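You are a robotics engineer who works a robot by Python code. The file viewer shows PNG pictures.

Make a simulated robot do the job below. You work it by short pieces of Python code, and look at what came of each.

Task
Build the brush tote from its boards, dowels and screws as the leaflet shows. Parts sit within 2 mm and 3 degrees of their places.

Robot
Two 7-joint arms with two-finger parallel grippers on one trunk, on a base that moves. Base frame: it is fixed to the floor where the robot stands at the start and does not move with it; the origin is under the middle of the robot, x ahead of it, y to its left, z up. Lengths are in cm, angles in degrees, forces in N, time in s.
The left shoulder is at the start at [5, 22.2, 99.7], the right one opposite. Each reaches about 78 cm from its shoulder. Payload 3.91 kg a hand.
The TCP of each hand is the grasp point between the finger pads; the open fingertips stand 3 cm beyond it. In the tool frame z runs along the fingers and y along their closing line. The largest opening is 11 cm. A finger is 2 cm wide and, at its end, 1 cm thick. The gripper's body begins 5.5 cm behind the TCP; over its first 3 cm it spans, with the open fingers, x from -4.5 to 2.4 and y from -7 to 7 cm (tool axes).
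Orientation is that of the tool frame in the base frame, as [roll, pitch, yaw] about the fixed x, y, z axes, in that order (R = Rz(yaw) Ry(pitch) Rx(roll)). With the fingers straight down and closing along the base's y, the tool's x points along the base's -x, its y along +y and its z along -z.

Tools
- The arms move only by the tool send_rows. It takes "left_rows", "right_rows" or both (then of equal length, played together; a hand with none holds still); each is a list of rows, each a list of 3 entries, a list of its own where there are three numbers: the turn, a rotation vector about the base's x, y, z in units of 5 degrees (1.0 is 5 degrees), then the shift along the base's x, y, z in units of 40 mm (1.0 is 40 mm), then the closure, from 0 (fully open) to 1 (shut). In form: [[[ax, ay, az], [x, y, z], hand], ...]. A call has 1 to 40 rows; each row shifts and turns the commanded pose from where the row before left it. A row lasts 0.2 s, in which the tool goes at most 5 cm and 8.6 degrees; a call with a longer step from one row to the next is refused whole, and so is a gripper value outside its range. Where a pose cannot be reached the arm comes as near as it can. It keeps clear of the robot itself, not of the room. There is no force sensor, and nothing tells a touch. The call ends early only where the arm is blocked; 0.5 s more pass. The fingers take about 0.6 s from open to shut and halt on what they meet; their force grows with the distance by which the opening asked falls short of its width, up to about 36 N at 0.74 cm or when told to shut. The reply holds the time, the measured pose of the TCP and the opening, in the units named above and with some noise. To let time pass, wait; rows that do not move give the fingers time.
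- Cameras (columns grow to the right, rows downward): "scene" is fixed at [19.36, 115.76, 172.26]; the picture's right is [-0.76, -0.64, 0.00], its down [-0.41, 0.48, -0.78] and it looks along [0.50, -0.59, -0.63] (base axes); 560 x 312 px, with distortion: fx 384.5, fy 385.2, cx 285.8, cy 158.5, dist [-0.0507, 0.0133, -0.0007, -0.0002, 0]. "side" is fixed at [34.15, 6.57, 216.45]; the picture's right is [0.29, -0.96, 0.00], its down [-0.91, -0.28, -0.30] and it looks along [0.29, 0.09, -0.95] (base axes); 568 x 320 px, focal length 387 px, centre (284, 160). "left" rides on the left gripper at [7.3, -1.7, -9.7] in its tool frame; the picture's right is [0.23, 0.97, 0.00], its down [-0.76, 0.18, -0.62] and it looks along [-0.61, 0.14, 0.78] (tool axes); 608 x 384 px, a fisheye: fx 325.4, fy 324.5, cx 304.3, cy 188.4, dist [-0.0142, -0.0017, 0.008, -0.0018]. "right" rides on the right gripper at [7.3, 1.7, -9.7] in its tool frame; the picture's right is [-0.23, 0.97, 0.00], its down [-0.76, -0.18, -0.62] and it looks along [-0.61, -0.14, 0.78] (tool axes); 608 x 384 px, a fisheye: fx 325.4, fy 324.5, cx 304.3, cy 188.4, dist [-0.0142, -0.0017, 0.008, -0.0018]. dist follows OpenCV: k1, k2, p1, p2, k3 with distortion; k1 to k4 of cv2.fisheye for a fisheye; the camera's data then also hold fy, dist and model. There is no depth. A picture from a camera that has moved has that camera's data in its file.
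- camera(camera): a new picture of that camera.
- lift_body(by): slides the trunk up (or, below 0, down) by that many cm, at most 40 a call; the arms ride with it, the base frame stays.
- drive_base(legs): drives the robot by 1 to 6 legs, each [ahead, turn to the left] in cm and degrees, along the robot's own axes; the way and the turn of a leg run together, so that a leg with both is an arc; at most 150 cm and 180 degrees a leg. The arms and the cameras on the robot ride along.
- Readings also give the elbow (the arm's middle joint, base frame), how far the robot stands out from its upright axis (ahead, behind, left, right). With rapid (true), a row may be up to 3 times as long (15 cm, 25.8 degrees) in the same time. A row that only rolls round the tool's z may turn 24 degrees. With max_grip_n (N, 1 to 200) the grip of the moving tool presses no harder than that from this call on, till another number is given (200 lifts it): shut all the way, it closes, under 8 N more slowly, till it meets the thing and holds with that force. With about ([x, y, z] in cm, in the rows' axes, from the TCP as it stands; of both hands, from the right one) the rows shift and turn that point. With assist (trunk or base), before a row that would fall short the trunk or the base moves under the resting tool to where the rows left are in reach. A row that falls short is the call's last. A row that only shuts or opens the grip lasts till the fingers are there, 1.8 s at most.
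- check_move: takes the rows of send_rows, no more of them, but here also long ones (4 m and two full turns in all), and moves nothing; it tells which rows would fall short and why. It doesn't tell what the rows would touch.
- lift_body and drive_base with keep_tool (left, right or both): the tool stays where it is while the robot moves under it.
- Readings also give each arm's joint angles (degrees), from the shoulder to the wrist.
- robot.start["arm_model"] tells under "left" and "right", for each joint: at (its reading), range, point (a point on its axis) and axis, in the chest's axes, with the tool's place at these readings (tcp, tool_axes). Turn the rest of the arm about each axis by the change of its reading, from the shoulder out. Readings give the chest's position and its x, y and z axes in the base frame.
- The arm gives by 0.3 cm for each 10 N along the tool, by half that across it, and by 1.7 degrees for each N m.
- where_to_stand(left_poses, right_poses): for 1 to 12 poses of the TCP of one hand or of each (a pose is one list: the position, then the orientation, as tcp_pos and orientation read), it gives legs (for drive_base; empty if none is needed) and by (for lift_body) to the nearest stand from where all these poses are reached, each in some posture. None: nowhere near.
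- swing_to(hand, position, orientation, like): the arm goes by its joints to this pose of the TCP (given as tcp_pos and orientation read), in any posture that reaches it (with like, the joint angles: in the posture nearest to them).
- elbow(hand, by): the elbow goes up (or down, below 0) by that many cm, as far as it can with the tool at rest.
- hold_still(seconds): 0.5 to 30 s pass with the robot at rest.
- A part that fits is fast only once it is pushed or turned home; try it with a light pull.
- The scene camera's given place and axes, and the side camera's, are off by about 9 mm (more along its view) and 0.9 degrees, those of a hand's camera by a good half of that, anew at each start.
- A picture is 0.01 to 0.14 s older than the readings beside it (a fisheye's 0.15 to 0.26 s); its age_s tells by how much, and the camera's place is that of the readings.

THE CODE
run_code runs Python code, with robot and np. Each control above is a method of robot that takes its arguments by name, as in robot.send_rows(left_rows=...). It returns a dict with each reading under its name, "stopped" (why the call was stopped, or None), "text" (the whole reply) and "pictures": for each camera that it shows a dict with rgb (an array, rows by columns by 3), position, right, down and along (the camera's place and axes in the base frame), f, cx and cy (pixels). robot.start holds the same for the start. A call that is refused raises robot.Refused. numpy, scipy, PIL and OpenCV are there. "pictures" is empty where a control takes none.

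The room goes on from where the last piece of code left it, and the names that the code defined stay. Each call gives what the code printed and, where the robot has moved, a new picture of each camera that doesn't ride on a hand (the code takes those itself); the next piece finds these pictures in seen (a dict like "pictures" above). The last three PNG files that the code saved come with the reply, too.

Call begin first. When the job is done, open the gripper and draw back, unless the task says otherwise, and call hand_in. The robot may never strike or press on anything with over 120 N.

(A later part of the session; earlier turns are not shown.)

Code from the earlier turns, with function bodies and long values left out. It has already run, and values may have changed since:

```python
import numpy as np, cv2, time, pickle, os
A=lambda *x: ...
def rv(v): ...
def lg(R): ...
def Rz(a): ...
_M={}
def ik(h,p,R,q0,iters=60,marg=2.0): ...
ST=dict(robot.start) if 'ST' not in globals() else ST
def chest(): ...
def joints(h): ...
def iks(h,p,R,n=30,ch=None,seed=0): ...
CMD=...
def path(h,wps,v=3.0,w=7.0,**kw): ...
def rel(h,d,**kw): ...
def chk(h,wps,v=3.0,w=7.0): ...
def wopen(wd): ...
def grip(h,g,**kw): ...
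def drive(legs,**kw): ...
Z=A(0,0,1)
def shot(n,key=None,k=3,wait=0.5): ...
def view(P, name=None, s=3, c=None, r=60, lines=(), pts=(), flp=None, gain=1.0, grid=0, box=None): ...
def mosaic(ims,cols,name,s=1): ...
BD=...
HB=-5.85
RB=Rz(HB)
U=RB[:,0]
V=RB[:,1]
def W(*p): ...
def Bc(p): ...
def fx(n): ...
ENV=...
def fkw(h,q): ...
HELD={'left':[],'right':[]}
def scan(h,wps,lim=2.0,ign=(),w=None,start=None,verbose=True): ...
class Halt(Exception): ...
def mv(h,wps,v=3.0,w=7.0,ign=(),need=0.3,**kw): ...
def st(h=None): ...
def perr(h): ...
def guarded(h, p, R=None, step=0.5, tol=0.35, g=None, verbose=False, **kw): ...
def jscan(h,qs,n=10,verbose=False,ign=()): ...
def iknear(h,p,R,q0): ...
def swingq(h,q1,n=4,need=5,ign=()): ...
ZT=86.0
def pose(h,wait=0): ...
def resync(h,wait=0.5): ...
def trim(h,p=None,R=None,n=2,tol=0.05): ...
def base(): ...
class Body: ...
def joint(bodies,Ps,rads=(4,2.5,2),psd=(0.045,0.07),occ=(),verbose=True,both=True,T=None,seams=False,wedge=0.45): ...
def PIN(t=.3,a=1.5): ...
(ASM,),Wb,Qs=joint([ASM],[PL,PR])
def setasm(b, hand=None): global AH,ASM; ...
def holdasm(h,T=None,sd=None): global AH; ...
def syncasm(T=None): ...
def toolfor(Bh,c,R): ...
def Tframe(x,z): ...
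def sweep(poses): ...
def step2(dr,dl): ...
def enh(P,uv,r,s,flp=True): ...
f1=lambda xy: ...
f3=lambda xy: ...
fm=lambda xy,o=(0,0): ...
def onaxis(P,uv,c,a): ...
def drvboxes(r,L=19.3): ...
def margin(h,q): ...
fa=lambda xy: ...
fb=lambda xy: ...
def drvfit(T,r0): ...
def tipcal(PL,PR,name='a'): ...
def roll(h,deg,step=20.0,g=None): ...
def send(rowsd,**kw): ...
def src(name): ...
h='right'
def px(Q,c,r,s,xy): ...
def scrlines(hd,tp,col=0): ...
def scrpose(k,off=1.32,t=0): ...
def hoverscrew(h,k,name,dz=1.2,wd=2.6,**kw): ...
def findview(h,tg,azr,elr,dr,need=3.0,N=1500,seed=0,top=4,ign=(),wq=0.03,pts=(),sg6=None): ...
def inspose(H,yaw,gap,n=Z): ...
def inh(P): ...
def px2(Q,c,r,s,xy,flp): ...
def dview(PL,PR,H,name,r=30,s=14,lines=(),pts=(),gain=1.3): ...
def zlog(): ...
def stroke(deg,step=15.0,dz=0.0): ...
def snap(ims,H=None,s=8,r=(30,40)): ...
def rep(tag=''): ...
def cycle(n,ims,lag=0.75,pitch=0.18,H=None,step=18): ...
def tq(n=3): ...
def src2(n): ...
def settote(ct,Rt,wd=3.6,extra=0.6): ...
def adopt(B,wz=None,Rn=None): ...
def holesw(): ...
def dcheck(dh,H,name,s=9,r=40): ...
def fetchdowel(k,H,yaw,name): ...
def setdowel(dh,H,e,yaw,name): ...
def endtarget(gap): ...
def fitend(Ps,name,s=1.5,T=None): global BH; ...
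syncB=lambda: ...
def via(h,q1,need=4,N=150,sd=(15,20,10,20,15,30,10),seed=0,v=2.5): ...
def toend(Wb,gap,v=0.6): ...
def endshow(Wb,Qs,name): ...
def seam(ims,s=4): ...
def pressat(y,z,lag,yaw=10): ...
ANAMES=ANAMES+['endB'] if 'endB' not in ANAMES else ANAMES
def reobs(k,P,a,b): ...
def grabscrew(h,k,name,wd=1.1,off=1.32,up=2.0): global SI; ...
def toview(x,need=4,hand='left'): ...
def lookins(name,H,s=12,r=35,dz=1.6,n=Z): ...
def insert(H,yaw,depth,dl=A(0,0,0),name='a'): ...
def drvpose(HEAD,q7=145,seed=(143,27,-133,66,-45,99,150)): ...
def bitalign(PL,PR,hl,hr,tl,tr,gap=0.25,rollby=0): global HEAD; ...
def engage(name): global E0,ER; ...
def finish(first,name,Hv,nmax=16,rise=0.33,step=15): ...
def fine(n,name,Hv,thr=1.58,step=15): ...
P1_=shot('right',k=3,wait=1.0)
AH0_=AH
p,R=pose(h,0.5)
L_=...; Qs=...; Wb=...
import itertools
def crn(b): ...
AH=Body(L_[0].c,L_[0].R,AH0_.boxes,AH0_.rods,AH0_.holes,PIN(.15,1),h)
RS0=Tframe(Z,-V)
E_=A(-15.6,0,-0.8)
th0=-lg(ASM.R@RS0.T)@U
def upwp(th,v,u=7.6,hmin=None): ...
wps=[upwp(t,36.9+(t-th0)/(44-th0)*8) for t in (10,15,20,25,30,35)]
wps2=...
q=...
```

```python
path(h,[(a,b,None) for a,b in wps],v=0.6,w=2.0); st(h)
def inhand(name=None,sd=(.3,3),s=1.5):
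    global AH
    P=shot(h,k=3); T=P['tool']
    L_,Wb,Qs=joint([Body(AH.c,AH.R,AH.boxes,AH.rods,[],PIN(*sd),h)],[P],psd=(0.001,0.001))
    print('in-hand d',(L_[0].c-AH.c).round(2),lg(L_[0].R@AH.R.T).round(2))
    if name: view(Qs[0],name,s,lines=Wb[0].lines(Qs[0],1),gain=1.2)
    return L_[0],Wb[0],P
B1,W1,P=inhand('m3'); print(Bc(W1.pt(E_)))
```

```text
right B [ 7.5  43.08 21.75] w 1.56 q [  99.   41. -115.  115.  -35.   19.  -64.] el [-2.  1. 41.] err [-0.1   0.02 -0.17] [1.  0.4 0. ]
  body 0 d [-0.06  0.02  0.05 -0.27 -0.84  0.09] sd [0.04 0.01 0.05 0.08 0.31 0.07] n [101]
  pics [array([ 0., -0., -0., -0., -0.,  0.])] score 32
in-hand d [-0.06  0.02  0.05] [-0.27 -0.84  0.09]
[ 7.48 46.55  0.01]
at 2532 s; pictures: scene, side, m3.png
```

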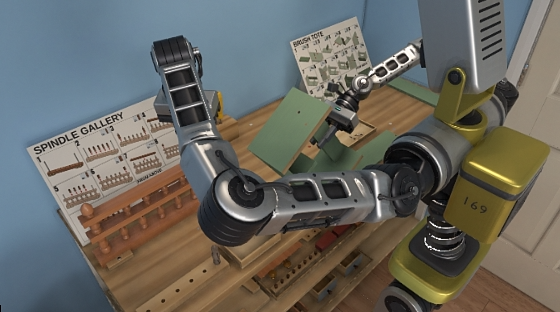

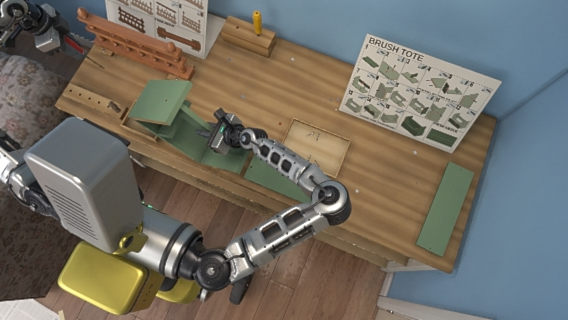

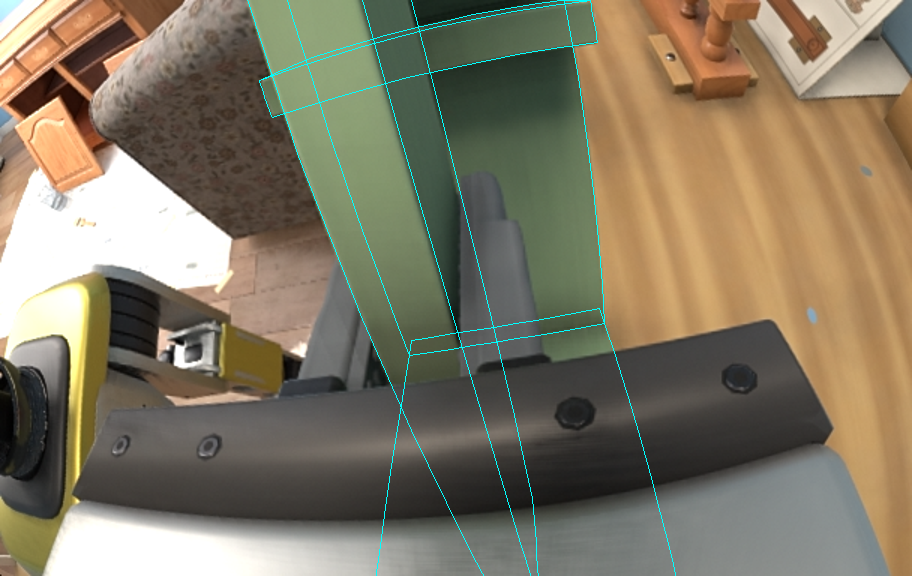

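```python
path(h,[(a,b,None) for a,b in wps2],v=0.7,w=2.5); st(h)
B1,W1,P=inhand('m4'); print(Bc(W1.c),lg(W1.R@Tframe(V,Z).T)@RB)
```

```text
right B [ 7.57 48.04 23.11] w 1.56 q [ 135.   -8. -133.   94.  -31.   48.  -28.] el [-4. 25. 58.] err [-0.03  0.04 -0.19] [ 0.8  0.1 -0.2]
  body 0 d [-0.06  0.01  0.   -0.14 -0.7   0.13] sd [0.04 0.01 0.05 0.1  0.32 0.07] n [88]
  pics [array([-0., -0., -0.,  0., -0., -0.])] score 30
in-hand d [-0.06  0.01  0.  ] [-0.14 -0.7   0.13]
[ 7.72 47.79  8.59] [ 0.19 -0.15 -0.28]
at 2537 s; pictures: scene, side, m4.png
```

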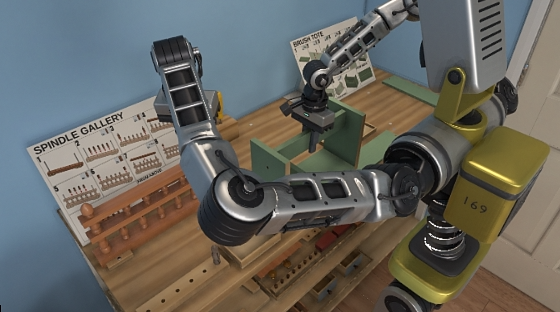

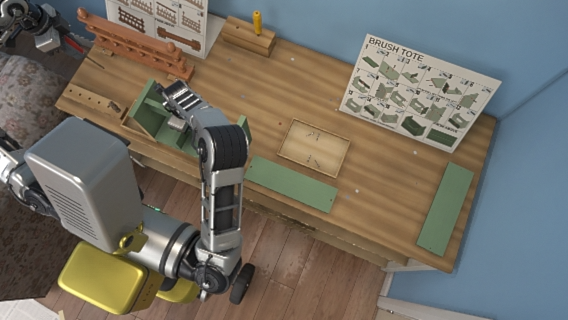

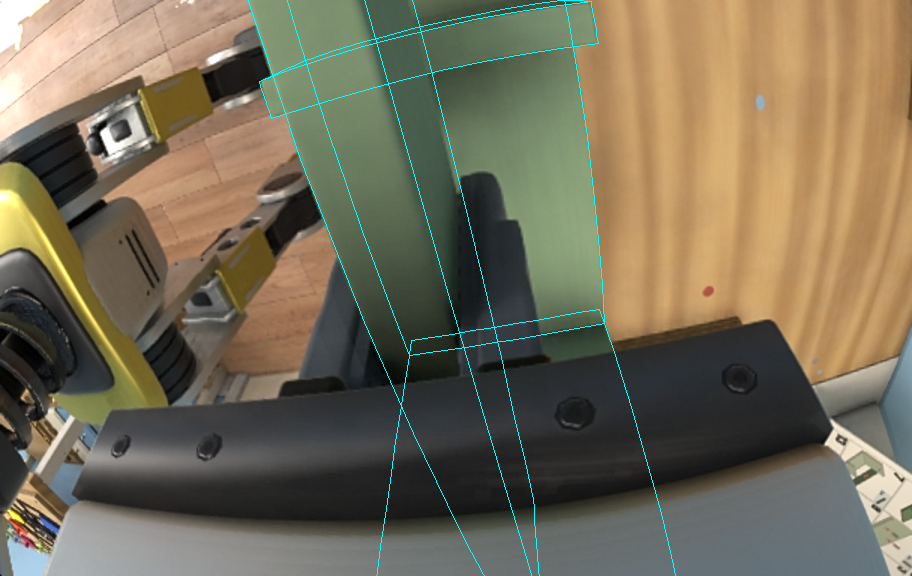

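```python
AH=Body(B1.c,B1.R,AH.boxes,AH.rods,AH.holes,PIN(.15,1),h); syncasm(pose(h,0.5))
RU=Tframe(V,Z); RL2=Tframe(V,-U)
def pitchwp(th,ue,vc=48,gap=0.3,R0=RU,yb=6.5):
    # tote pitched toward the robot by th about its lower edge on the robot's side; that edge at u=ue, gap above the bench
    Rt=rv(-th*V)@R0; s=np.sign(-(R0[:,1]@U)); e=A(0,s*yb,-0.8)
    c=W(ue,vc,gap)-Rt@e
    return toolfor(AH,c,Rt)
print(lg(rv(-90*V)@RU@RL2.T))
q=joints(h); c0,C0=chest()
for ub in (14,18,22):
    q=joints(h); print('back',ub)
    for th in (0,15,30,45,60,75,90):
        p,R=pitchwp(th,1.5+17.5*np.sin(np.radians(th)))
        q,ep,er=ik(h,C0.T@(p-(c0-U*ub)),C0.T@R,q,iters=100); print('  ',th,Bc(p).round(1),q.round(0),round(ep,2),round(er,2))
print(_M[h]['rng'])
```

```text
[ 0.  0. -0.]
back 14
   0 [ 7.9 48.3 15.6] [ 107.  -15. -140.   50.  -34.   62.  -47.] 0.0 0.0
   15 [ 8.2 48.3 16.7] [ 118.  -15. -145.   68.  -41.   42.  -35.] 0.0 0.0
   30 [ 8.1 48.3 16.8] [ 122.  -16. -145.   81.  -74.   31.   -2.] 0.0 0.0
   45 [ 7.6 48.3 15.6] [ 121.  -18. -145.   90. -116.   37.   39.] 0.0 0.0
   60 [ 6.6 48.3 13.5] [ 112.  -20. -145.   94. -140.   58.   57.] 0.0 0.0
   75 [ 5.3 48.3 10.4] [  95.  -18. -145.   90. -159.   80.   58.] 0.0 0.0
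   90 [ 3.7 48.3  6.7] [  83.  -21. -145.   81. -162.   93.   54.] 1.38 9.69
back 18
   0 [ 7.9 48.3 15.6] [  95.  -21. -140.   21.  -34.   75.  -57.] 0.0 0.0
   15 [ 8.2 48.3 16.7] [ 110.  -16. -145.   53.  -39.   49.  -43.] 0.0 0.0
   30 [ 8.1 48.3 16.8] [ 116.  -15. -145.   69.  -67.   33.  -15.] 0.0 0.0
   45 [ 7.6 48.3 15.6] [ 115.  -16. -145.   80. -112.   35.   28.] 0.0 0.0
   60 [ 6.6 48.3 13.5] [ 108.  -17. -145.   85. -141.   53.   50.] 0.0 0.0
   75 [ 5.3 48.3 10.4] [  94.  -16. -145.   82. -160.   73.   54.] 0.0 0.0
   90 [ 3.7 48.3  6.7] [  82.  -21. -145.   72. -162.   86.   51.] 1.51 10.38
back 22
   0 [ 7.9 48.3 15.6] [ 86. -21. -90.   9. -87.  79. -60.] 1.69 4.53
   15 [ 8.2 48.3 16.7] [ 88. -14. -95.  28. -93.  71. -48.] 0.0 0.0
   30 [ 8.1 48.3 16.8] [  91.   -4. -103.   55. -107.   60.  -25.] 0.0 0.0
   45 [ 7.6 48.3 15.6] [  92.   -1. -113.   69. -128.   55.   -1.] 0.0 0.0
   60 [ 6.6 48.3 13.5] [  89.   -2. -120.   75. -153.   59.   21.] 0.0 0.0
   75 [ 5.3 48.3 10.4] [  91.  -16. -145.   73. -161.   66.   51.] 0.0 0.0
   90 [ 3.7 48.3  6.7] [  81.  -20. -145.   63. -162.   78.   49.] 1.49 11.23
[[ -66.  170.]
 [ -23.  147.]
 [-147.  147.]
 [   2.  144.]
 [-164.  164.]
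 [-115.  115.]
 [-172.  172.]]
at 2538 s; pictures: scene, side
```

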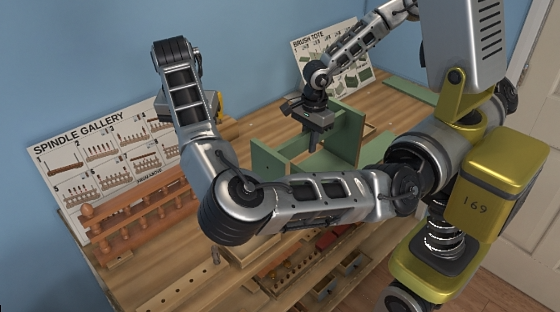

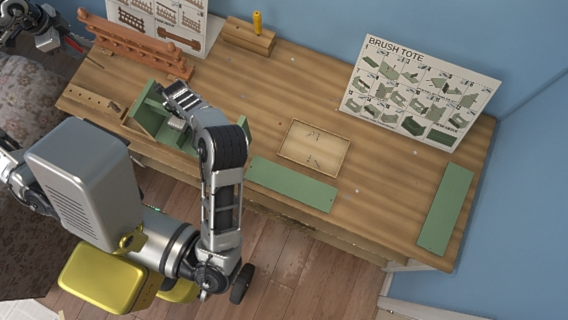

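```python
print(src2('sweep')); print(src2('legs_for')); print(src2('iks')); print(src2('chest'))
c0,C0=chest(); print(Bc(c0),(RB.T@C0).round(3),base())
```

```text
lib29.py: def sweep(poses):
    c,C=chest(); (u0,v0),h0=base(); best=(99,); keep=ST['chest position'],ST['chest axes']; T0={h:CMD[h] for h in CMD}
    try:
        for a,b in zip(poses[:-1],poses[1:]):
            for s in np.linspace(0,1,7)[1:]:
                u,v,hd=A(a)+(A(b)-A(a))*s; Rr=Rz(hd-h0); cn=W(u,v,0); cn[2]=c[2]
                ST['chest position']=cn; ST['chest axes']=(Rr@C).T
                for h in T0:
                    cl=clear(h,cn+Rr@(T0[h][0]-c),Rr@T0[h][1],None,[n for hh in HELD for n,_ in HELD[hh]],HELD[h],other=False,q=joints(h))
                    if cl:
                        k=min(cl,key=cl.get)
                        if cl[k]<best[0]: best=(round(cl[k],1),h,k,(round(u),round(v),round(hd)))
    finally: ST['chest position'],ST['chest axes']=keep
    return best

lib30.py: def legs_for(u,v,hd=0,ang=35,ue=-50):
    (u0,v0),h0=base(); dv=v-v0; a=ang*np.sign(dv); run=abs(dv)/np.tan(np.radians(ang)); um=min(ue-run,u0)
    return [(u0,v0,h0),(um,v0,h0),(um,v0,a),(um+run,v,a),(um+run,v,hd),(u,v,hd)]

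lib3.py: def iks(h,p,R,n=30,ch=None,seed=0):
    c,C=ch if ch is not None else chest(); pl=C.T@(A(p)-c); Rl=C.T@R; m=_M[h]; rs=np.random.RandomState(seed); out=[]
    for i in range(n):
        q0=joints(h) if i==0 else m['rng'][:,0]+rs.rand(7)*(m['rng'][:,1]-m['rng'][:,0])
        q,ep,er=ik(h,pl,Rl,q0)
        if ep<0.1 and er<0.3:
            mg=np.min(np.minimum(q-m['rng'][:,0],m['rng'][:,1]-q)); el=C@fk(h,q,True)[2][3]+c
            out.append((mg,q,el))
    out.sort(key=lambda t:-t[0]); return out

lib3.py: def chest(): return A(ST['chest position']),np.array(ST['chest axes'],float).T

[-30.72  42.06  38.32] [[ 1.  0.  0.]
 [-0.  1.  0.]
 [-0. -0.  1.]] (array([-30.72,  42.06]), np.float64(-0.17130163944652096))
at 2538 s; pictures: none, as the robot has not moved
```

```python
def chat(u,v,hd,dz=0): return W(u,v,38.3+dz),Rz(HB+hd)
def follow(h,poses,ch,q):
    c,C=ch; m=_M[h]; mg=99; Q=[]
    for p,R in poses:
        q1,ep,er=ik(h,C.T@(p-c),C.T@R,q,iters=40)
        if ep>0.1 or er>0.3 or np.abs(q1-q).max()>45 and len(Q): return -1,Q
        q=q1; Q.append(q); mg=min(mg,np.min(np.minimum(q-m['rng'][:,0],m['rng'][:,1]-q)))
    return mg,Q
ths=np.arange(0,91,7.5)
PP=[pitchwp(th,1.5+17.5*np.sin(np.radians(th))) for th in ths]
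import time; t0=time.time(); qs=joints(h)
for (u,v,hd,dz) in [(-46,42,15,0),(-46,42,25,0),(-50,42,25,0),(-48,50,0,0),(-48,50,15,0),(-50,55,0,0),(-50,55,15,0),(-50,62,0,0),(-50,62,0,-8),(-48,50,15,-8),(-46,42,25,-8)]:
    ch=chat(u,v,hd,dz); res=[]
    for flip in (0,180):
        Pf=[(p,R@Rz(flip)) for p,R in PP]; best=(-1,None)
        for mg,q,e in iks(h,*Pf[0],8,ch):
            if q[1]>95: continue
            r=follow(h,Pf,ch,q)
            if r[0]>best[0]: best=r
        res.append(best)
    print((u,v,hd,dz),[(int(b[0]),b[1][0].round(0).astype(int).tolist(),b[1][-1].round(0).astype(int).tolist()) if b[0]>0 else None for b in res])
print(time.time()-t0)
```

```text
(-46, 42, 15, 0) [None, None]
(-46, 42, 25, 0) [None, (10, [60, 29, -50, 84, 62, -104, -23], [40, 29, -93, 96, -46, -96, 19])]
(-50, 42, 25, 0) [None, (10, [61, 25, -45, 73, 57, -104, -33], [36, 29, -82, 91, -49, -86, 17])]
(-48, 50, 0, 0) [None, (2, [58, -21, -3, 52, -3, -111, -72], [0, -11, -23, 85, -104, -18, 3])]
(-48, 50, 15, 0) [None, (10, [62, 25, -49, 77, 61, -104, -37], [31, 32, -80, 96, -56, -77, 16])]
(-50, 55, 0, 0) [(2, [61, -21, 11, 50, -15, -109, 98], [-1, -21, -3, 86, -36, 4, 105]), (19, [74, 7, -62, 50, 66, -95, -53], [38, 24, -82, 86, -56, -62, 19])]
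(-50, 55, 15, 0) [None, (7, [58, 27, -41, 75, 56, -107, -45], [16, 36, -58, 98, -63, -61, 14])]
(-50, 62, 0, 0) [(2, [69, 15, -53, 57, 60, -100, 122], [-1, -5, -7, 91, -85, -2, 170]), (13, [68, 15, -50, 57, 58, -101, -59], [16, 27, -50, 91, -70, -39, 13])]
(-50, 62, 0, -8) [(2, [79, 16, -54, 56, 67, -107, 124], [16, 29, -43, 106, -50, -40, 169]), (9, [80, 16, -56, 56, 68, -106, -56], [32, 38, -65, 106, -48, -53, 5])]
(-48, 50, 15, -8) [(2, [71, 24, -47, 76, 65, -113, 145], [13, 26, -48, 111, -57, -62, 170]), None]
(-46, 42, 25, -8) [(2, [69, 28, -48, 84, 68, -113, 159], [15, 23, -53, 111, -61, -77, 170]), None]
5.431528329849243
at 2538 s; pictures: none, as the robot has not moved
```

```python
settote(W(8.4,47.7,0.8),RU,wd=5)
st(h)
P=shot(h,k=3)
L_,Wb,Qs=joint([Body(ASM.c,ASM.R,ASM.boxes,ASM.rods,[],[.3,.3,.02,.05,.05,1])],[P,fx('side'),fx('scene')])
print(Bc(Wb[0].c),lg(Wb[0].R@RU.T)@RB)
mosaic([view(Qs[0],None,1.5,lines=Wb[0].lines(Qs[0],1)),view(Qs[1],None,4,c=Wb[0].c,r=(110,72),lines=Wb[0].lines(Qs[1],1))],2,'m5')
```

```text
near: held:bottom/table 0.6@0, held:endA/table 0.6@0, held:endB/table 0.6@0, held:endB/tray2 1.7@0, held:endA/sideA 1.7@0
  contact: step 4/6 lag [-0.09, 0.05, 0.13, 0.3]
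False [ 8.33 47.73  0.88] [-0.1   0.25 -0.19]
right B [ 8.33 48.09 15.24] w 4.99 q [ 120.   -8. -131.   92.  -51.   46.  -17.] el [ 0. 25. 52.] err [0.05 0.13 0.12] [-1.1 -0.3 -0. ]
  body 0 d [-0.17 -0.11 -0.03  0.07 -0.04 -0.22] sd [0.03 0.03 0.02 0.05 0.04 0.09] n [98, 171, 276]
  pics [array([-0.19, -0.17,  0.09, -0.04,  0.03,  0.01]), array([0., 0., 0., 0., 0., 0.]), array([0., 0., 0., 0., 0., 0.])] score 123
[ 8.17 47.6   0.77] [ 0.07 -0.03 -0.41]
at 2548 s; pictures: scene, side, m5.png
```

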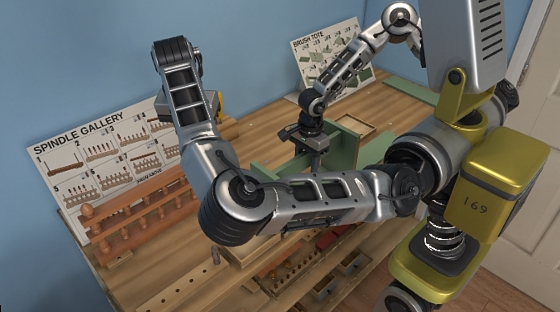

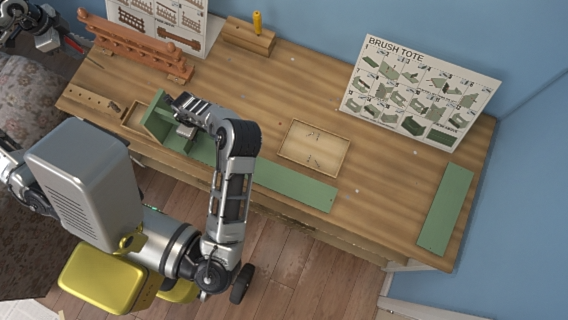

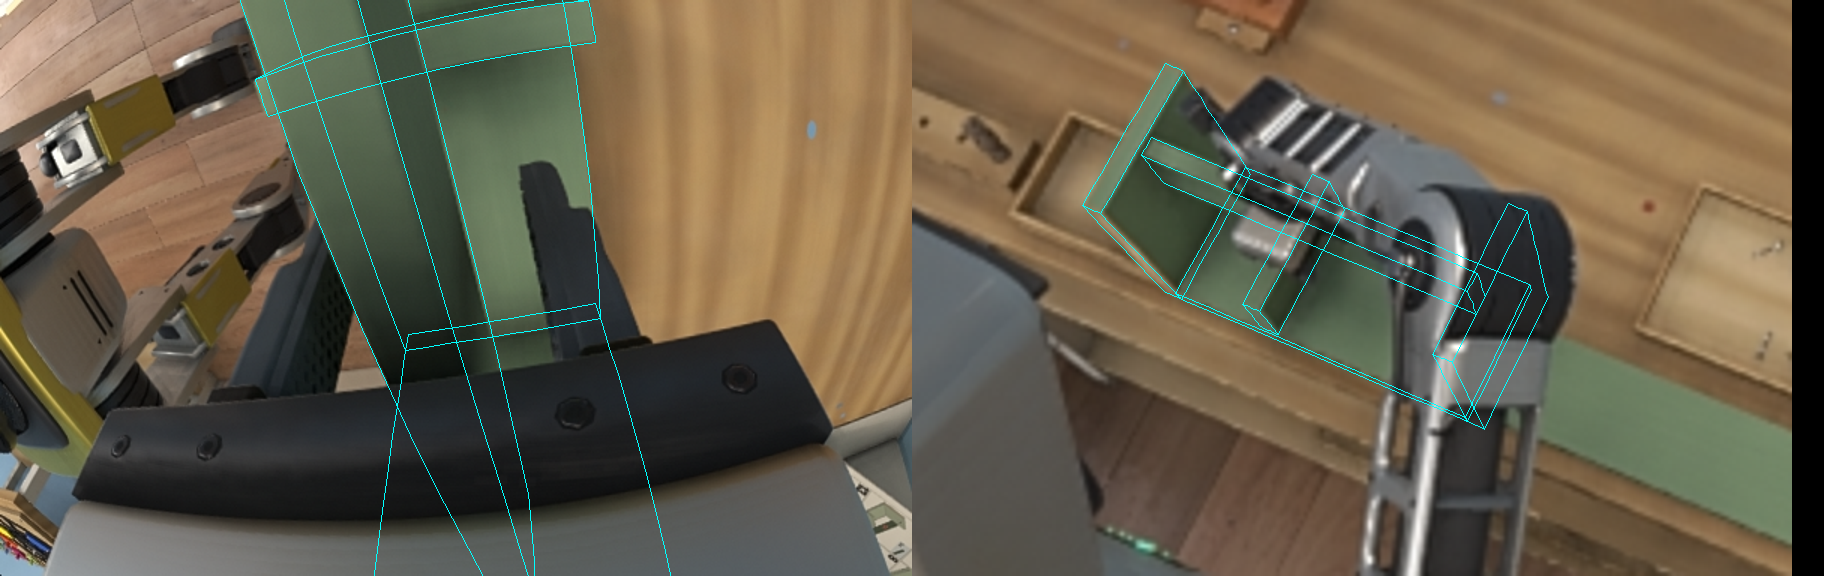

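```python
setasm(Body(W(8.28,47.68,0.8),Rz(-0.3)@RU,ASM.boxes,ASM.rods,ASM.holes,PIN(.3,1)))
resync(h,0.5)
mv(h,[(CMD[h][0]+Z*3,None,None,1.0),(CMD[h][0]+Z*15,None,None)],v=2.5)
(u0,v0),h0=base()
print(sweep([(u0,v0,h0),(-50,v0,h0),(-50,v0,25)]))
drive([[-50-u0,0]]); drive([[0,25]])
resync('left'); resync('right',0); print(base()); st()
```

```text
near: fing/handle 1.7@0
(np.float64(8.2), 'right', ('fing', 'handle'), (-34, 42, 0))
base [10.11, 47.15, -6.4] [45.7, 29.3, 55.8, 29.3]
base [10.32, 46.51, 19.0] [45.7, 29.3, 55.8, 29.3]
(array([-49.83,  42.01]), np.float64(24.66361762625903))
left B [-28.87  93.67  39.97] w 2.67 q [ 147.   69. -123.   93.  -64.  100.  153.] el [-59.  92.  48.] err [0.02 0.04 0.05] [-0. -0. -0.]
right B [-17.13  64.07  30.34] w 4.99 q [ 132.   -0. -118.   88.  -42.   67.  -22.] el [-16.  35.  57.] err [-0.01 -0.05  0.06] [ 0.   0.1 -0.1]
at 2555 s; pictures: scene, side
```

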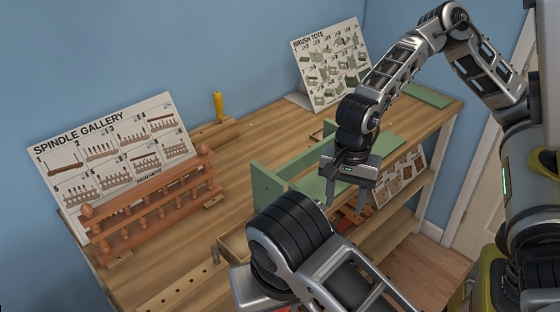

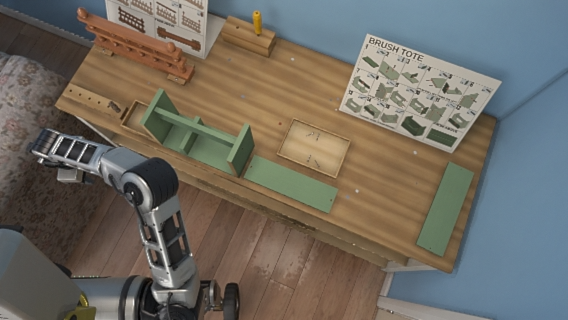

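```python
print(src2('swingq')); print(src2('goto')); print(src2('jscan'))
Rg=np.array([-V,np.cross(-Z,-V),-Z]).T; Rg=Rz(-0.3)@Rg
pg=ASM.pt((0.1,0,14.6))
AHn=Body(Rg.T@(ASM.c-pg),Rg.T@ASM.R,ASM.boxes,ASM.rods,ASM.holes,PIN(.15,1),h); AH=AHn
PP=[pitchwp(th,1.8+17.2*np.sin(np.radians(th)),47.7) for th in ths]
ch=chest()
for mg,q,e in iks(h,pg+Z*8,Rg,30,ch):
    if q[1]>95 or q[5]>0: continue
    r=follow(h,[(pg+Z*8,Rg)]+PP,ch,q)
    print(int(mg),q.round(0),Bc(e).round(0),'->',int(r[0]),r[1][-1].round(0),len(r[1]))
```

```text
lib11.py: def swingq(h,q1,n=4,need=5,ign=()):
    d=jscan(h,[q1],ign=ign)
    if d[0]<need: raise Halt('swing clearance %s'%(d,))
    q0=joints(h)
    for s in np.linspace(0,1,n+1)[1:]:
        q=q0+(A(q1)-q0)*s; p,R,pts=fkw(h,q)
        try: swing(h,p,R,like=q)
        except robot.Refused as e: print(s,'refused',e)
    print(' swung',d,joints(h).round(0),'asked',A(q1).round(0))

lib28.py: def goto(h,p,R,g=None,need=2.0,sg6=None,q7=None,ign=(),v=3.0,w=7.0,N=60,seed=0,direct=True,q=None):
    p=A(p); wd=None if g is None or HELD[h] else max(11*(1-g),ST[h+'_grip_width'])
    def cl(pp,RR,qq=None):
        c=clear(h,pp,RR,wd,ign,HELD[h],q=qq); return min(c.values()) if c else 99
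    need=min(need,cl(*CMD[h])-0.25,cl(p,R)-0.25)
    if need<0.2: raise Halt('end poses too tight %.1f %s'%(need,min(clear(h,p,R,wd,ign,HELD[h]).items(),key=lambda t:t[1])))
    if direct and q is None and (sg6 is None or sg6==np.sign(joints(h)[5])) and np.linalg.norm(lg(R@CMD[h][1].T))<120:
        if 'every row' in chk(h,[(p,R,g)]) and scan(h,[(p,R,None)],ign=ign,w=wd,verbose=False)>=need: return path(h,[(p,R,g)],v,w)
    q1=bestq(h,p,R,sg6,q7) if q is None else q; q0=joints(h); rs=np.random.RandomState(seed); m=_M[h]; lo,hi=m['rng'][:,0]+8,m['rng'][:,1]-8; hi[1]=92
    c,C=chest(); cands=[[q1]]; p0,R0=CMD[h]
    def back(pp,RR,qq):
        d=-RR[:,2]*rs.uniform(0,8)+Z*rs.uniform(0,8)+rs.randn(3)*2.5; qn,ep,er=ik(h,C.T@(pp+d-c),C.T@RR,qq,iters=25); return qn
    for i in range(N):
        k=i%3
        if k==0: cands.append([np.clip(q0+(q1-q0)*rs.uniform(.3,.7)+rs.randn(7)*A(14,14,14,14,20,15,15),lo,hi),q1])
        elif k==1: cands.append([back(p0,R0,q0),back(p,R,q1),q1])
        else: cands.append([back(p0,R0,q0),np.clip((q0+q1)/2+rs.randn(7)*A(14,14,14,14,20,15,15),lo,hi),back(p,R,q1),q1])
    def length(qs):
        X=np.array([p0]+[x[0] for x in jwps(h,qs,g)]); return np.linalg.norm(np.diff(X,axis=0),axis=1).sum()+0.1*np.abs(np.diff([q0]+qs,axis=0)).max(1).sum()
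    cands.sort(key=length); nchk=0
    for qs in cands:
        qa=q0; ok=True
        for qb in qs:
            for s in np.linspace(0,1,int(np.ceil(np.abs(qb-qa).max()/10))+2)[1:]:
                qq=qa+(qb-qa)*s; pp,RR,_=fkw(h,qq)
                if cl(pp,RR,qq)<need: ok=False; break
            if not ok: break
            qa=qb
        if not ok: continue
        wps=jwps(h,qs,g)[:-1]+[(p,R,g)]
        if len(wps)>38: continue
        nchk+=1
        try: t=chk(h,wps)
        except robot.Refused: continue
        if 'every row' in t and scan(h,[x[:2] for x in wps],ign=ign,w=wd,verbose=False)>=need-0.2: return path(h,wps,v,w)
        if nchk>12: break
    raise Halt('no way found (%d checked) %s'%(nchk,t[:200] if nchk else ''))

lib11.py: def jscan(h,qs,n=10,verbose=False,ign=()):
    q0=joints(h); dmin=(99,None)
    for q1 in qs:
        for s in np.linspace(0,1,n+1)[1:]:
            q=q0+(A(q1)-q0)*s; p,R,pts=fkw(h,q); c=clear(h,p,R,None,ign,HELD[h],q=q); k=min(c,key=c.get) if c else None; d=c[k] if c else 99
            if d<dmin[0]: dmin=(round(d,1),k)
            if verbose: print('  ',Bc(p).round(0),(R[:,2]@RB).round(1),'el',Bc(pts[3]).round(0),k,round(d,1))
        q0=A(q1)
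    return dmin

2 [  75.   24.  -52.   69.   64. -113.  -30.] [-7. 25. 32.] -> 2 [ 45.  27. -94.  89. -39. -97.  22.] 14
at 2555 s; pictures: none, as the robot has not moved
```

```python
for s in ([110,5,-115,70,130,-65,-45],[95,20,-90,70,100,-80,-35],[85,25,-75,70,85,-90,-30],[120,10,-120,70,135,-70,-35]):
    q=iknear(h,pg+Z*8,Rg,s); r=follow(h,[(pg+Z*8,Rg)]+PP,ch,q)
    print(q.round(0),Bc(fkw(h,q)[2][3]).round(0),'->',int(r[0]),r[1][1].round(0),r[1][-1].round(0),len(r[1]),Bc(fkw(h,r[1][-1])[2][3]).round(0))
```

```text
[ 117.   23. -131.   69.  125.  -73.  -33.] [-8. 25. 49.] -> 2 [ 109.   22. -134.   69.  122.  -65.  -32.] [  79.    8. -145.   89.    8. -107.   59.] 14 [-9. 33. 31.]
[ 98.  30. -97.  69.  98. -91. -26.] [-6. 23. 42.] -> 7 [ 91.  30. -99.  69.  94. -82. -26.] [  73.   15. -134.   89.   -4. -108.   50.] 14 [-8. 30. 28.]
[  88.   30.  -78.   69.   84. -100.  -26.] [-6. 23. 38.] -> 9 [ 81.  30. -81.  69.  81. -92. -27.] [  62.   22. -118.   89.  -20. -105.   37.] 14 [-10.  25.  24.]
[ 118.   22. -134.   69.  127.  -72.  -34.] [-9. 26. 50.] -> 2 [ 110.   21. -136.   69.  124.  -64.  -33.] [  79.    8. -145.   89.    8. -107.   59.] 14 [-9. 33. 31.]
at 2555 s; pictures: none, as the robot has not moved
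```

```python
q1=iknear(h,pg+Z*10,Rg,[94,30,-90,69,92,-95,-26]); print(q1.round(0)); print(jscan(h,[q1],verbose=True))
```

```text
[ 96.  30. -88.  68.  93. -96. -26.]
   [-20.  70.  33.] [-0.3  0.4 -0.9] el [-14.  34.  56.] ('cam', 'other4') 15.2
   [-19.  75.  39.] [-0.4  0.7 -0.6] el [-13.  33.  54.] ('fing', 'other4') 12.8
   [-15.  78.  44.] [-0.3  0.9 -0.3] el [-11.  32.  53.] ('fing', 'other4') 11.5
   [-7. 79. 48.] [ 0.   1.  -0.1] el [-10.  31.  51.] ('fing', 'other4') 19.1
   [ 2. 76. 49.] [ 0.3  0.9 -0. ] el [-9. 30. 50.] ('body', 'endB') 23.1
   [10. 72. 46.] [ 0.6  0.8 -0.2] el [-8. 29. 48.] ('body', 'endB') 21.3
   [14. 66. 41.] [ 0.7  0.6 -0.4] el [-7. 27. 46.] ('fing', 'endB') 16.4
   [15. 59. 34.] [ 0.6  0.3 -0.7] el [-7. 26. 44.] ('fing', 'endB') 9.8
   [13. 53. 28.] [ 0.4  0.1 -0.9] el [-7. 25. 43.] ('fing', 'handle') 5.7
   [ 8. 48. 25.] [ 0. -0. -1.] el [-6. 23. 41.] ('fing', 'handle') 3.8
(np.float64(3.8), ('fing', 'handle'))
at 2555 s; pictures: none, as the robot has not moved
```

```python
q1=iknear(h,pg+Z*14,Rg,[100,30,-92,66,95,-98,-26]); print(q1.round(0))
swingq(h,q1,n=4,need=5); st(h)
pg=ASM.pt((0.1,0,14.6))
wp=[(pg+Z*8,Rg,None),(pg,Rg,None)]+[(p,R,None) for p,R in PP]
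print(chk(h,wp)[:600])
```

```text
[102.  29. -90.  66.  97. -99. -27.]
 swung (np.float64(7.6), ('fing', 'handle')) [105.  28. -96.  65. 102. -97. -28.] asked [102.  29. -90.  66.  97. -99. -27.]
right B [ 8.33 47.84 29.62] w 4.99 q [105.  28. -96.  65. 102. -97. -28.] el [-7. 24. 45.] err [0.05 0.06 0.19] [-0.1  0.1 -0.1]
every row is in reach
at 2562 s; pictures: scene, side
```

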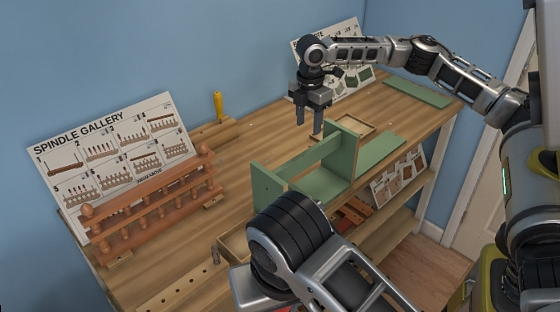

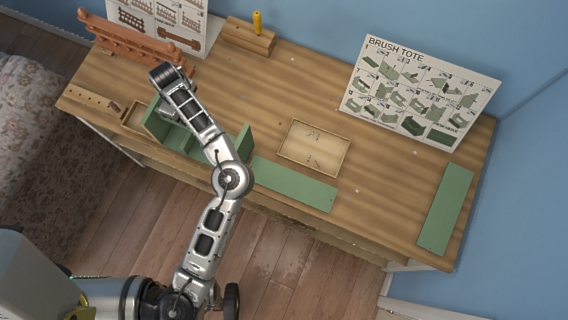

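```python
resync(h); mv(h,[(pg+Z*8,Rg,None)],v=2)
def seetote(hand,name=None,sd=(.5,.5,.05,.1,.1,1),fixed=False,rads=(8,4,2.5,2),s=1.5):
    P=shot(hand,k=3); Ps=[P]+([fx('side'),fx('scene')] if fixed else [])
    L_,Wb,Qs=joint([Body(ASM.c,ASM.R,ASM.boxes,ASM.rods,[],list(sd))],Ps,rads=rads)
    print('tote',Bc(Wb[0].c).round(2),'turn',(lg(Wb[0].R@ASM.R.T)@RB).round(2))
    if name: view(Qs[0],name,s,lines=Wb[0].lines(Qs[0],1),gain=1.2)
    return Wb[0],Qs[0]
b,Q=seetote(h,'m6')
```

```text
body 0 d [ 0.05  0.1   0.02 -0.03 -0.13 -0.11] sd [0.05 0.05 0.04 0.1  0.06 0.09] n [242]
  pics [array([-0.  , -0.  , -0.01,  0.01,  0.06,  0.  ])] score 83
tote [ 8.32 47.78  0.82] turn [-0.01 -0.13 -0.11]
at 2565 s; pictures: scene, side, m6.png
```

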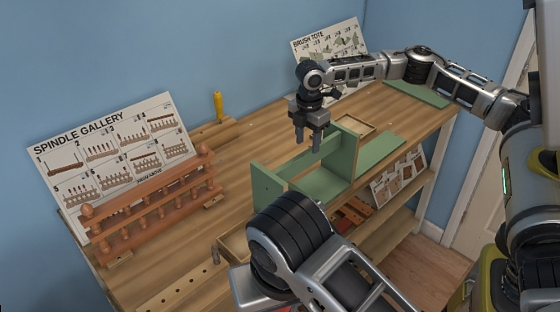

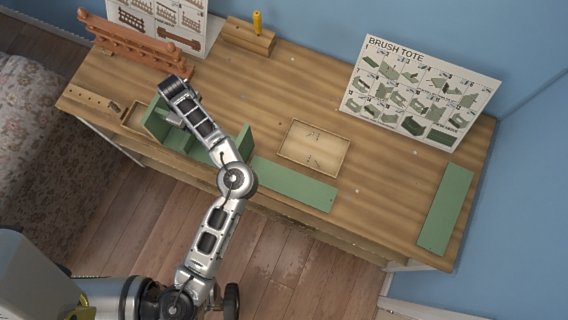

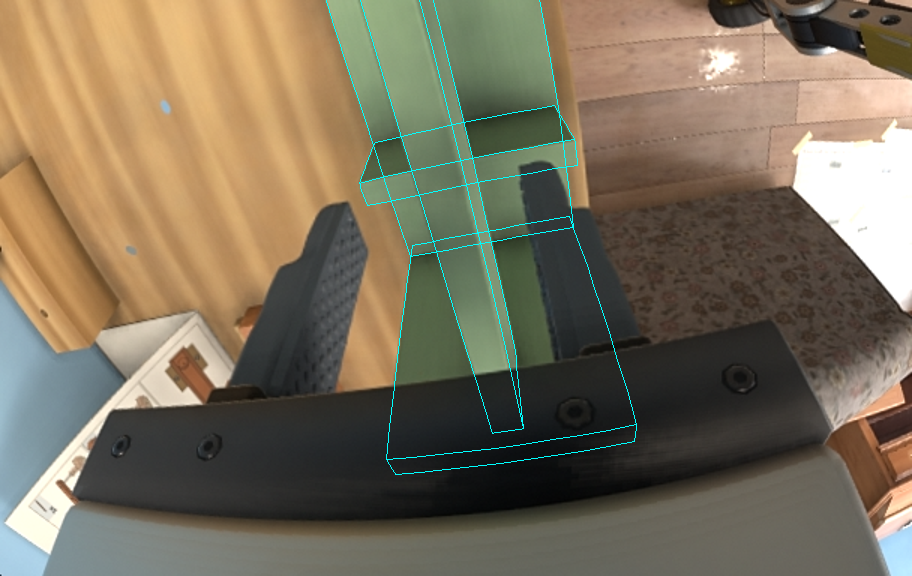

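```python
setasm(Body(W(8.3,47.73,0.8),Rz(-0.35)@RU,ASM.boxes,ASM.rods,ASM.holes,PIN(.3,1)))
def griphandle(x=0.1,z=14.6,camdir=-V,hov=None):
    global AH
    zt=-ASM.R[:,2]; xt=ASM.R[:,0]*np.sign(ASM.R[:,0]@camdir); Rg=np.array([xt,np.cross(zt,xt),zt]).T; pg=ASM.pt((x,0,z))
    mv(h,[(pg-zt*3,Rg,None)],v=1.5,need=0.5); trim(h,pg-zt*3,Rg)
    if not guarded(h,pg,Rg,step=1.0): raise Halt('contact')
    trim(h,pg,Rg); grip(h,wopen(2.4)); grip(h,1.0); T=pose(h,0.5); holdasm(h,T); AH.c[1]=0; syncasm(T); print('w',ST[h+'_grip_width'],AH.c,perr(h))
griphandle()
def layplan(R0=RU,yb=6.5,vc=47.7,u0=8.3,uf=19.0):
    out=[]
    for th in np.arange(0,91,7.5):
        t=np.radians(th); off=15.4*np.sin(t)-yb*np.cos(t); ue=min(u0+off,uf) if th<60 else uf
        gap=np.interp(th,[0,45,60,75,90],[1.1,1.2,0.8,0.4,0.3])
        out.append(pitchwp(th,ue,vc,gap,R0,yb)+(None,))
    return out
LP=layplan()
print(chk(h,LP)[:300]); print(scan(h,LP,lim=2.5))
```

```text
near: fing/handle 1.7@0
w 1.58 [ 0.13  0.   14.6 ] [0.06 0.07 0.03]
every row is in reach
  near: held:bottom/table 0.3@12, held:endA/table 0.3@12, held:endB/table 0.3@12, held:div/table 0.5@12, held:endB/tray2 1.7@1, held:endA/sideA 1.7@0, body/table 2.2@12
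0.2999999999999967
at 2573 s; pictures: scene, side
```

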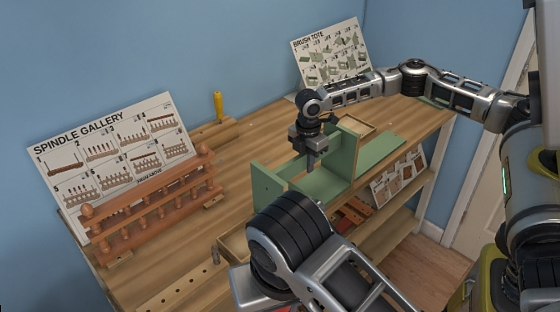

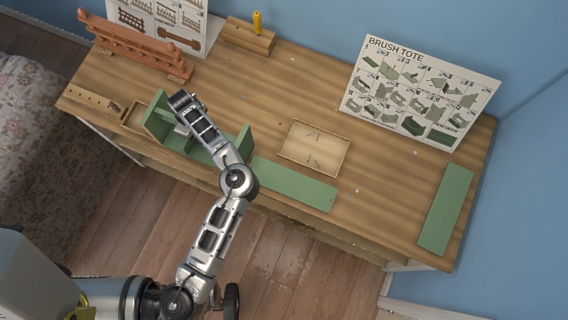

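```python
path(h,LP[:1],v=0.4); path(h,LP[1:9],v=0.8,w=2.5); st(h)
B1,W1,P=inhand('m7',sd=(.2,2)); print(Bc(W1.pt((15.6,6.5,-0.8))),Bc(W1.pt((-15.6,6.5,-0.8))))
print(chk(h,LP[9:])[:300])
```

```text
right B [ 8.96 47.77 14.13] w 1.58 q [  91.   31. -120.  102.   24.  -82.   28.] el [-6. 23. 38.] err [ 0.01 -0.02 -0.06] [-0.   0.1  0.1]
  body 0 d [-0.06 -0.06  0.18 -0.16  0.5  -0.03] sd [0.03 0.01 0.04 0.08 0.27 0.06] n [103]
  pics [array([-0.,  0.,  0., -0., -0., -0.])] score 37
in-hand d [-0.06 -0.06  0.18] [-0.16  0.5  -0.03]
[19.22 63.46  0.82] [19.07 32.26  0.96]
every row is in reach
at 2581 s; pictures: scene, side, m7.png
```

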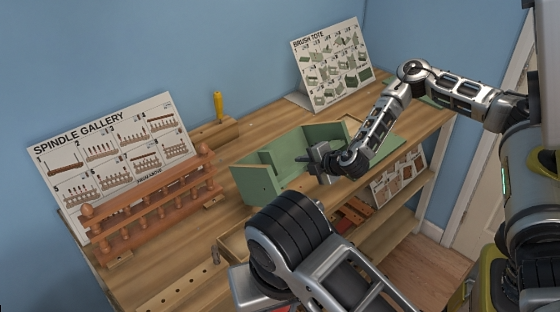

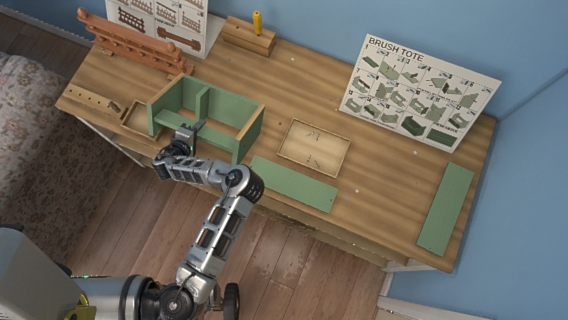

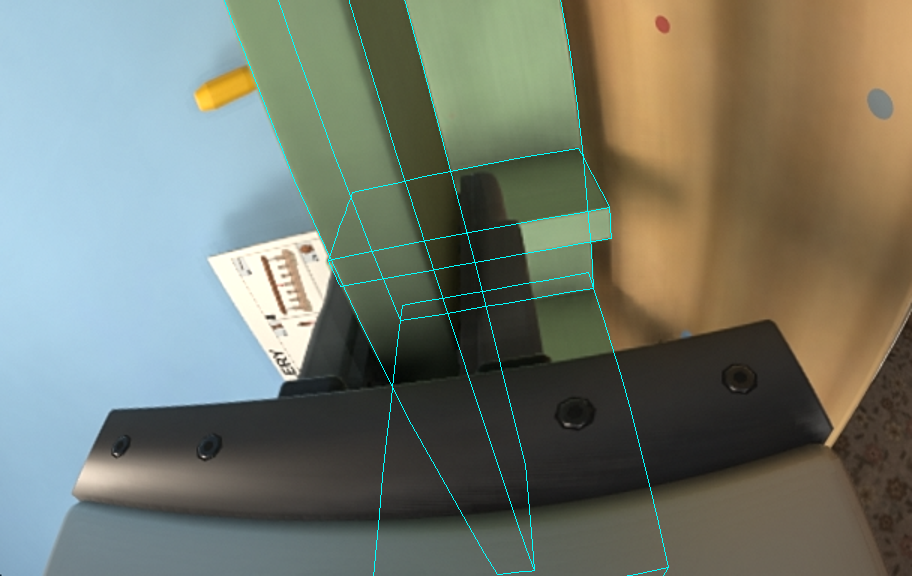

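```python
LP2=[pitchwp(th,19.0,47.7,g)+(None,) for th,g in ((67.5,0.7),(75,0.6),(82.5,0.6),(90,0.6))]
path(h,LP2,v=0.7,w=2.5); st(h)
pF,RF=LP2[-1][:2]; trim(h,pF,RF)
ok=guarded(h,pF-Z*1.1,RF,step=0.2,tol=0.17,verbose=True); st(h)
T=pose(h,0.5); syncasm(T); print(ok,Bc(ASM.c),lg(ASM.R@RL2.T)@RB)
```

```text
right B [ 3.64 47.85  7.3 ] w 1.58 q [  67.   20. -124.   90.  -14. -106.   40.] el [-9. 27. 26.] err [0.04 0.06 0.13] [ 0.2 -0.1  0.2]
  contact: step 5/6 lag [0.04, 0.16, 0.16, 0.14, 0.33]
right B [ 3.46 47.98  6.51] w 1.58 q [  65.   20. -122.   89.  -16. -106.   40.] el [-9. 26. 25.] err [-0.14  0.19  0.25] [0.1 0.1 0.3]
False [18.06 47.82  6.43] [0.12 0.09 0.26]
at 2591 s; pictures: scene, side
```

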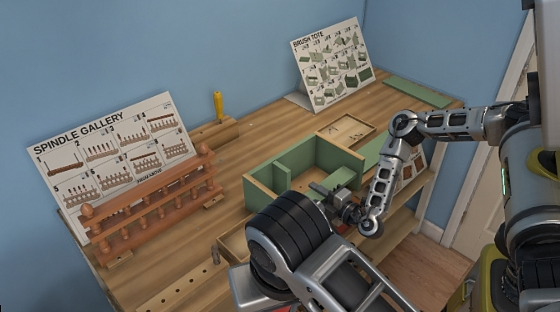

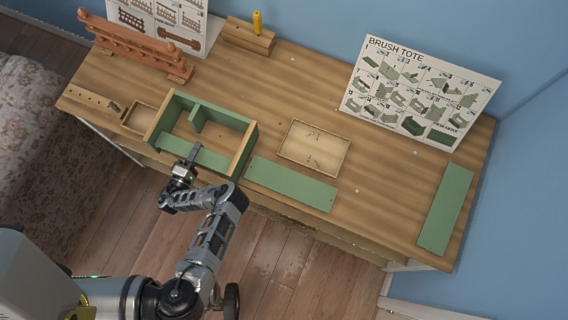

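```python
resync(h); rel(h,Z*0.05,v=0.3)
grip(h,wopen(1.95)); grip(h,wopen(2.6)); grip(h,wopen(5)); HELD[h]=[]
c=ASM.c.copy(); c[2]=ZT+6.5; setasm(Body(c,Rz(0.2)@RL2,ASM.boxes,ASM.rods,ASM.holes,PIN(.3,1)))
resync(h); p,R=CMD[h]
wp=[(p-U*9+V*3,R,None),(p-U*11+V*4+Z*8,rv(20*V)@R,None)]
print(chk(h,wp)[:300],scan(h,wp)); print(iknear(h,*wp[0][:2],joints(h)).round(0),iknear(h,*wp[1][:2],joints(h)).round(0))
```

```text
near: fing/handle 1.5@0
every row is in reach 1.5247822048081587
[  46.   17. -104.   93.  -37. -113.   22.] [  94.    4. -130.  116.   34. -112.   57.]
at 2595 s; pictures: scene, side
```

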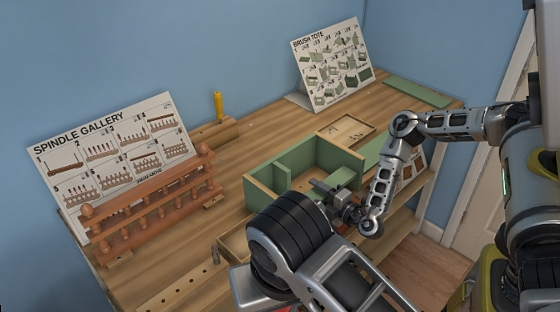

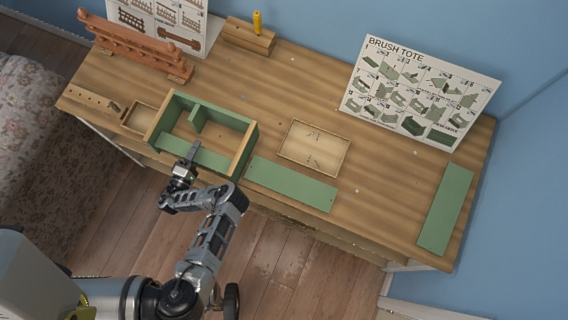

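```python
LAY_END=(p.copy(),R.copy(),joints(h).copy())
wp=[(p-U*4,Rz(10)@R,None),(p-U*9.5,Rz(28)@R,None),(p-U*10+Z*14,Rz(28)@rv(25*V)@R,None)]
q=joints(h)
for x in wp: q=iknear(h,*x[:2],q); print(q.round(0))
mv(h,wp,v=1.5,w=4,need=1.0); st(h)
print(src2('relocate')); print(src2('bestq')); print(src2('handboxes')); print(BD['sideA'].d,(RB.T@BD['sideA'].R).round(2))
```

```text
[  66.   23. -128.   98.  -24. -106.   41.]
[  68.   26. -139.  108.  -37. -103.   43.]
[  98.   40. -124.  141.    7.  -88.   24.]
  near: fing/handle 1.5@0
right B [-6.55 47.93 20.34] w 4.99 q [  76.   46. -103.  140.    2.  -89.    7.] el [-9. 14. 33.] err [-0.03  0.1  -0.01] [-0.1 -0.2 -0.1]
lib19.py: def relocate(n,Ps,rng=(2,2,4),free='xyc',extra=()):
    old=BD[n]; oth=[c for m,c in BD.items() if m!=n]+list(extra); c0=coarse(old,Ps,rng)
    starts=[old,c0]+[Box(c0.c+d,c0.R,c0.d) for d in(U*.5,-U*.5,V*.5,-V*.5)]
    cand=[fitbox(b,Ps,free,rads=(4,2,2),others=oth,verbose=False,prior=(1,3)) for b in starts]; sc=[score(b,Ps,oth) for b in cand]
    b=cand[int(np.argmax(sc))]; BD[n]=b
    print(n,'B',Bc(b.c).round(2),'yaw %.2f'%yawB(b),'moved',((b.c-old.c)@RB).round(2),'%.2f'%lg(b.R@old.R.T)[2],'score',np.round(sc).astype(int)); return b

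lib12.py: def bestq(h,p,R,sg6=None,q7=None,n=14):
    c,C=chest(); pl=C.T@(A(p)-c); Rl=C.T@R; q0=joints(h); m=_M[h]; out=[]; sg6=np.sign(q0[5]) if sg6 is None else sg6
    seeds=[q0]+[np.r_[s,q5,sg6*70,q7_] for s in(q0[:4],[110,45,-100,90],[50,45,-60,100]) for q5 in(-80,0,80) for q7_ in(-110,0,110)]
    for s in seeds:
        q,ep,er=ik(h,pl,Rl,A(s),iters=40)
        if ep<0.1 and er<0.3 and q[1]<92 and (sg6==0 or np.sign(q[5])==sg6):
            mg=np.min(np.minimum(q-m['rng'][:,0],m['rng'][:,1]-q)); el=C@fk(h,q,True)[2][3]+c
            cost=np.abs(q-q0)@A(.3,.3,.3,0,.15,.1,.05)+3*max(0,20-mg)+3*max(0,ZT+14-el[2])*(Bc(el)[0]>-12)+(0 if q7 is None else abs(q[6]-q7))
            out.append((cost,q))
    if not out: raise Halt('no ik')
    return min(out,key=lambda t:t[0])[1]

lib8.py: def handboxes(w):
    I=np.eye(3); B=[Box((0,s*(w/2+.55),-1.3),I,(2.2,1.2,8.6)) for s in(-1,1)]+[Box((0,s*(w/2+.9),-3),I,(2.2,1.9,6.5)) for s in(-1,1)]
    return B+[Box((0,0,-12.5),I,(5.0,13.6,14.2))]

[31.   9.   1.2] [[ 0. -1. -0.]
 [-1. -0. -0.]
 [ 0.  0. -1.]]
at 2599 s; pictures: scene, side
```

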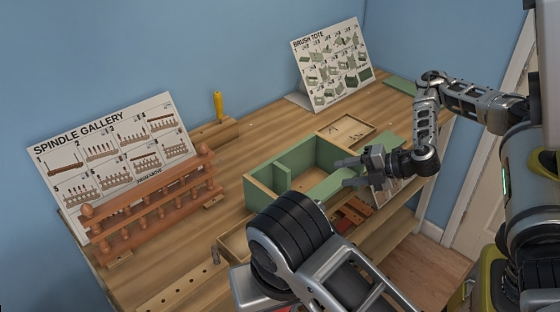

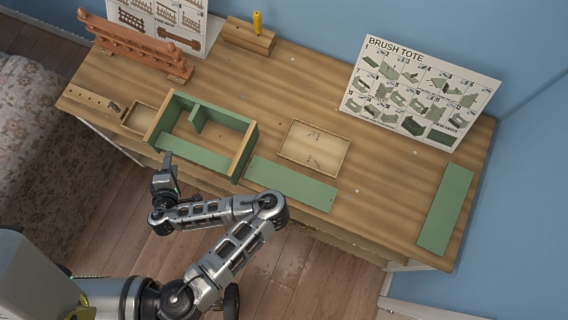

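```python
p,R=CMD[h]
mv(h,[(p+Z*10+U*2-V*4,rv(20*V)@R,None)],v=2.5); st(h)
(u0,v0),h0=base(); s=sweep([(u0,v0,h0),(u0,v0,0),(-30.9,v0,0)]); print(s)
assert s[0]>4
drive([[0,-h0]]); (u0,v0),h0=base(); print(base())
if abs(h0)>1: drive([[0,-h0]]); (u0,v0),h0=base()
drive([[-30.9-u0,0]]); resync('left'); resync('right',0); print(base()); st()
```

```text
right B [-4.68 43.94 30.3 ] w 4.99 q [ 95.  61. -82. 140.  56. -78.  -7.] el [-11.   7.  40.] err [-0.16  0.11 -0.05] [-0.3 -0.1 -0.2]
(np.float64(13.5), 'right', ('fing', 'endA'), (-50, 42, 12))
base [10.21, 47.07, -6.2] [46.8, 29.3, 55.8, 53.4]
(array([-49.9 ,  41.94]), np.float64(-0.11372163225847616))
base [28.77, 44.74, -5.9] [46.7, 29.3, 55.8, 53.4]
(array([-31.07,  41.86]), np.float64(-0.009959414709486934))
left B [ 9.69 80.15 39.92] w 2.67 q [ 147.   69. -123.   93.  -64.  100.  153.] el [-18.  91.  48.] err [-0.02  0.    0.03] [-0.   0.1 -0. ]
right B [11.   24.76 30.4 ] w 4.99 q [ 95.  61. -82. 140.  56. -78.  -7.] el [-10.  -6.  40.] err [ 0.03  0.07 -0.01] [ 0.1 -0.   0. ]
at 2605 s; pictures: scene, side
```

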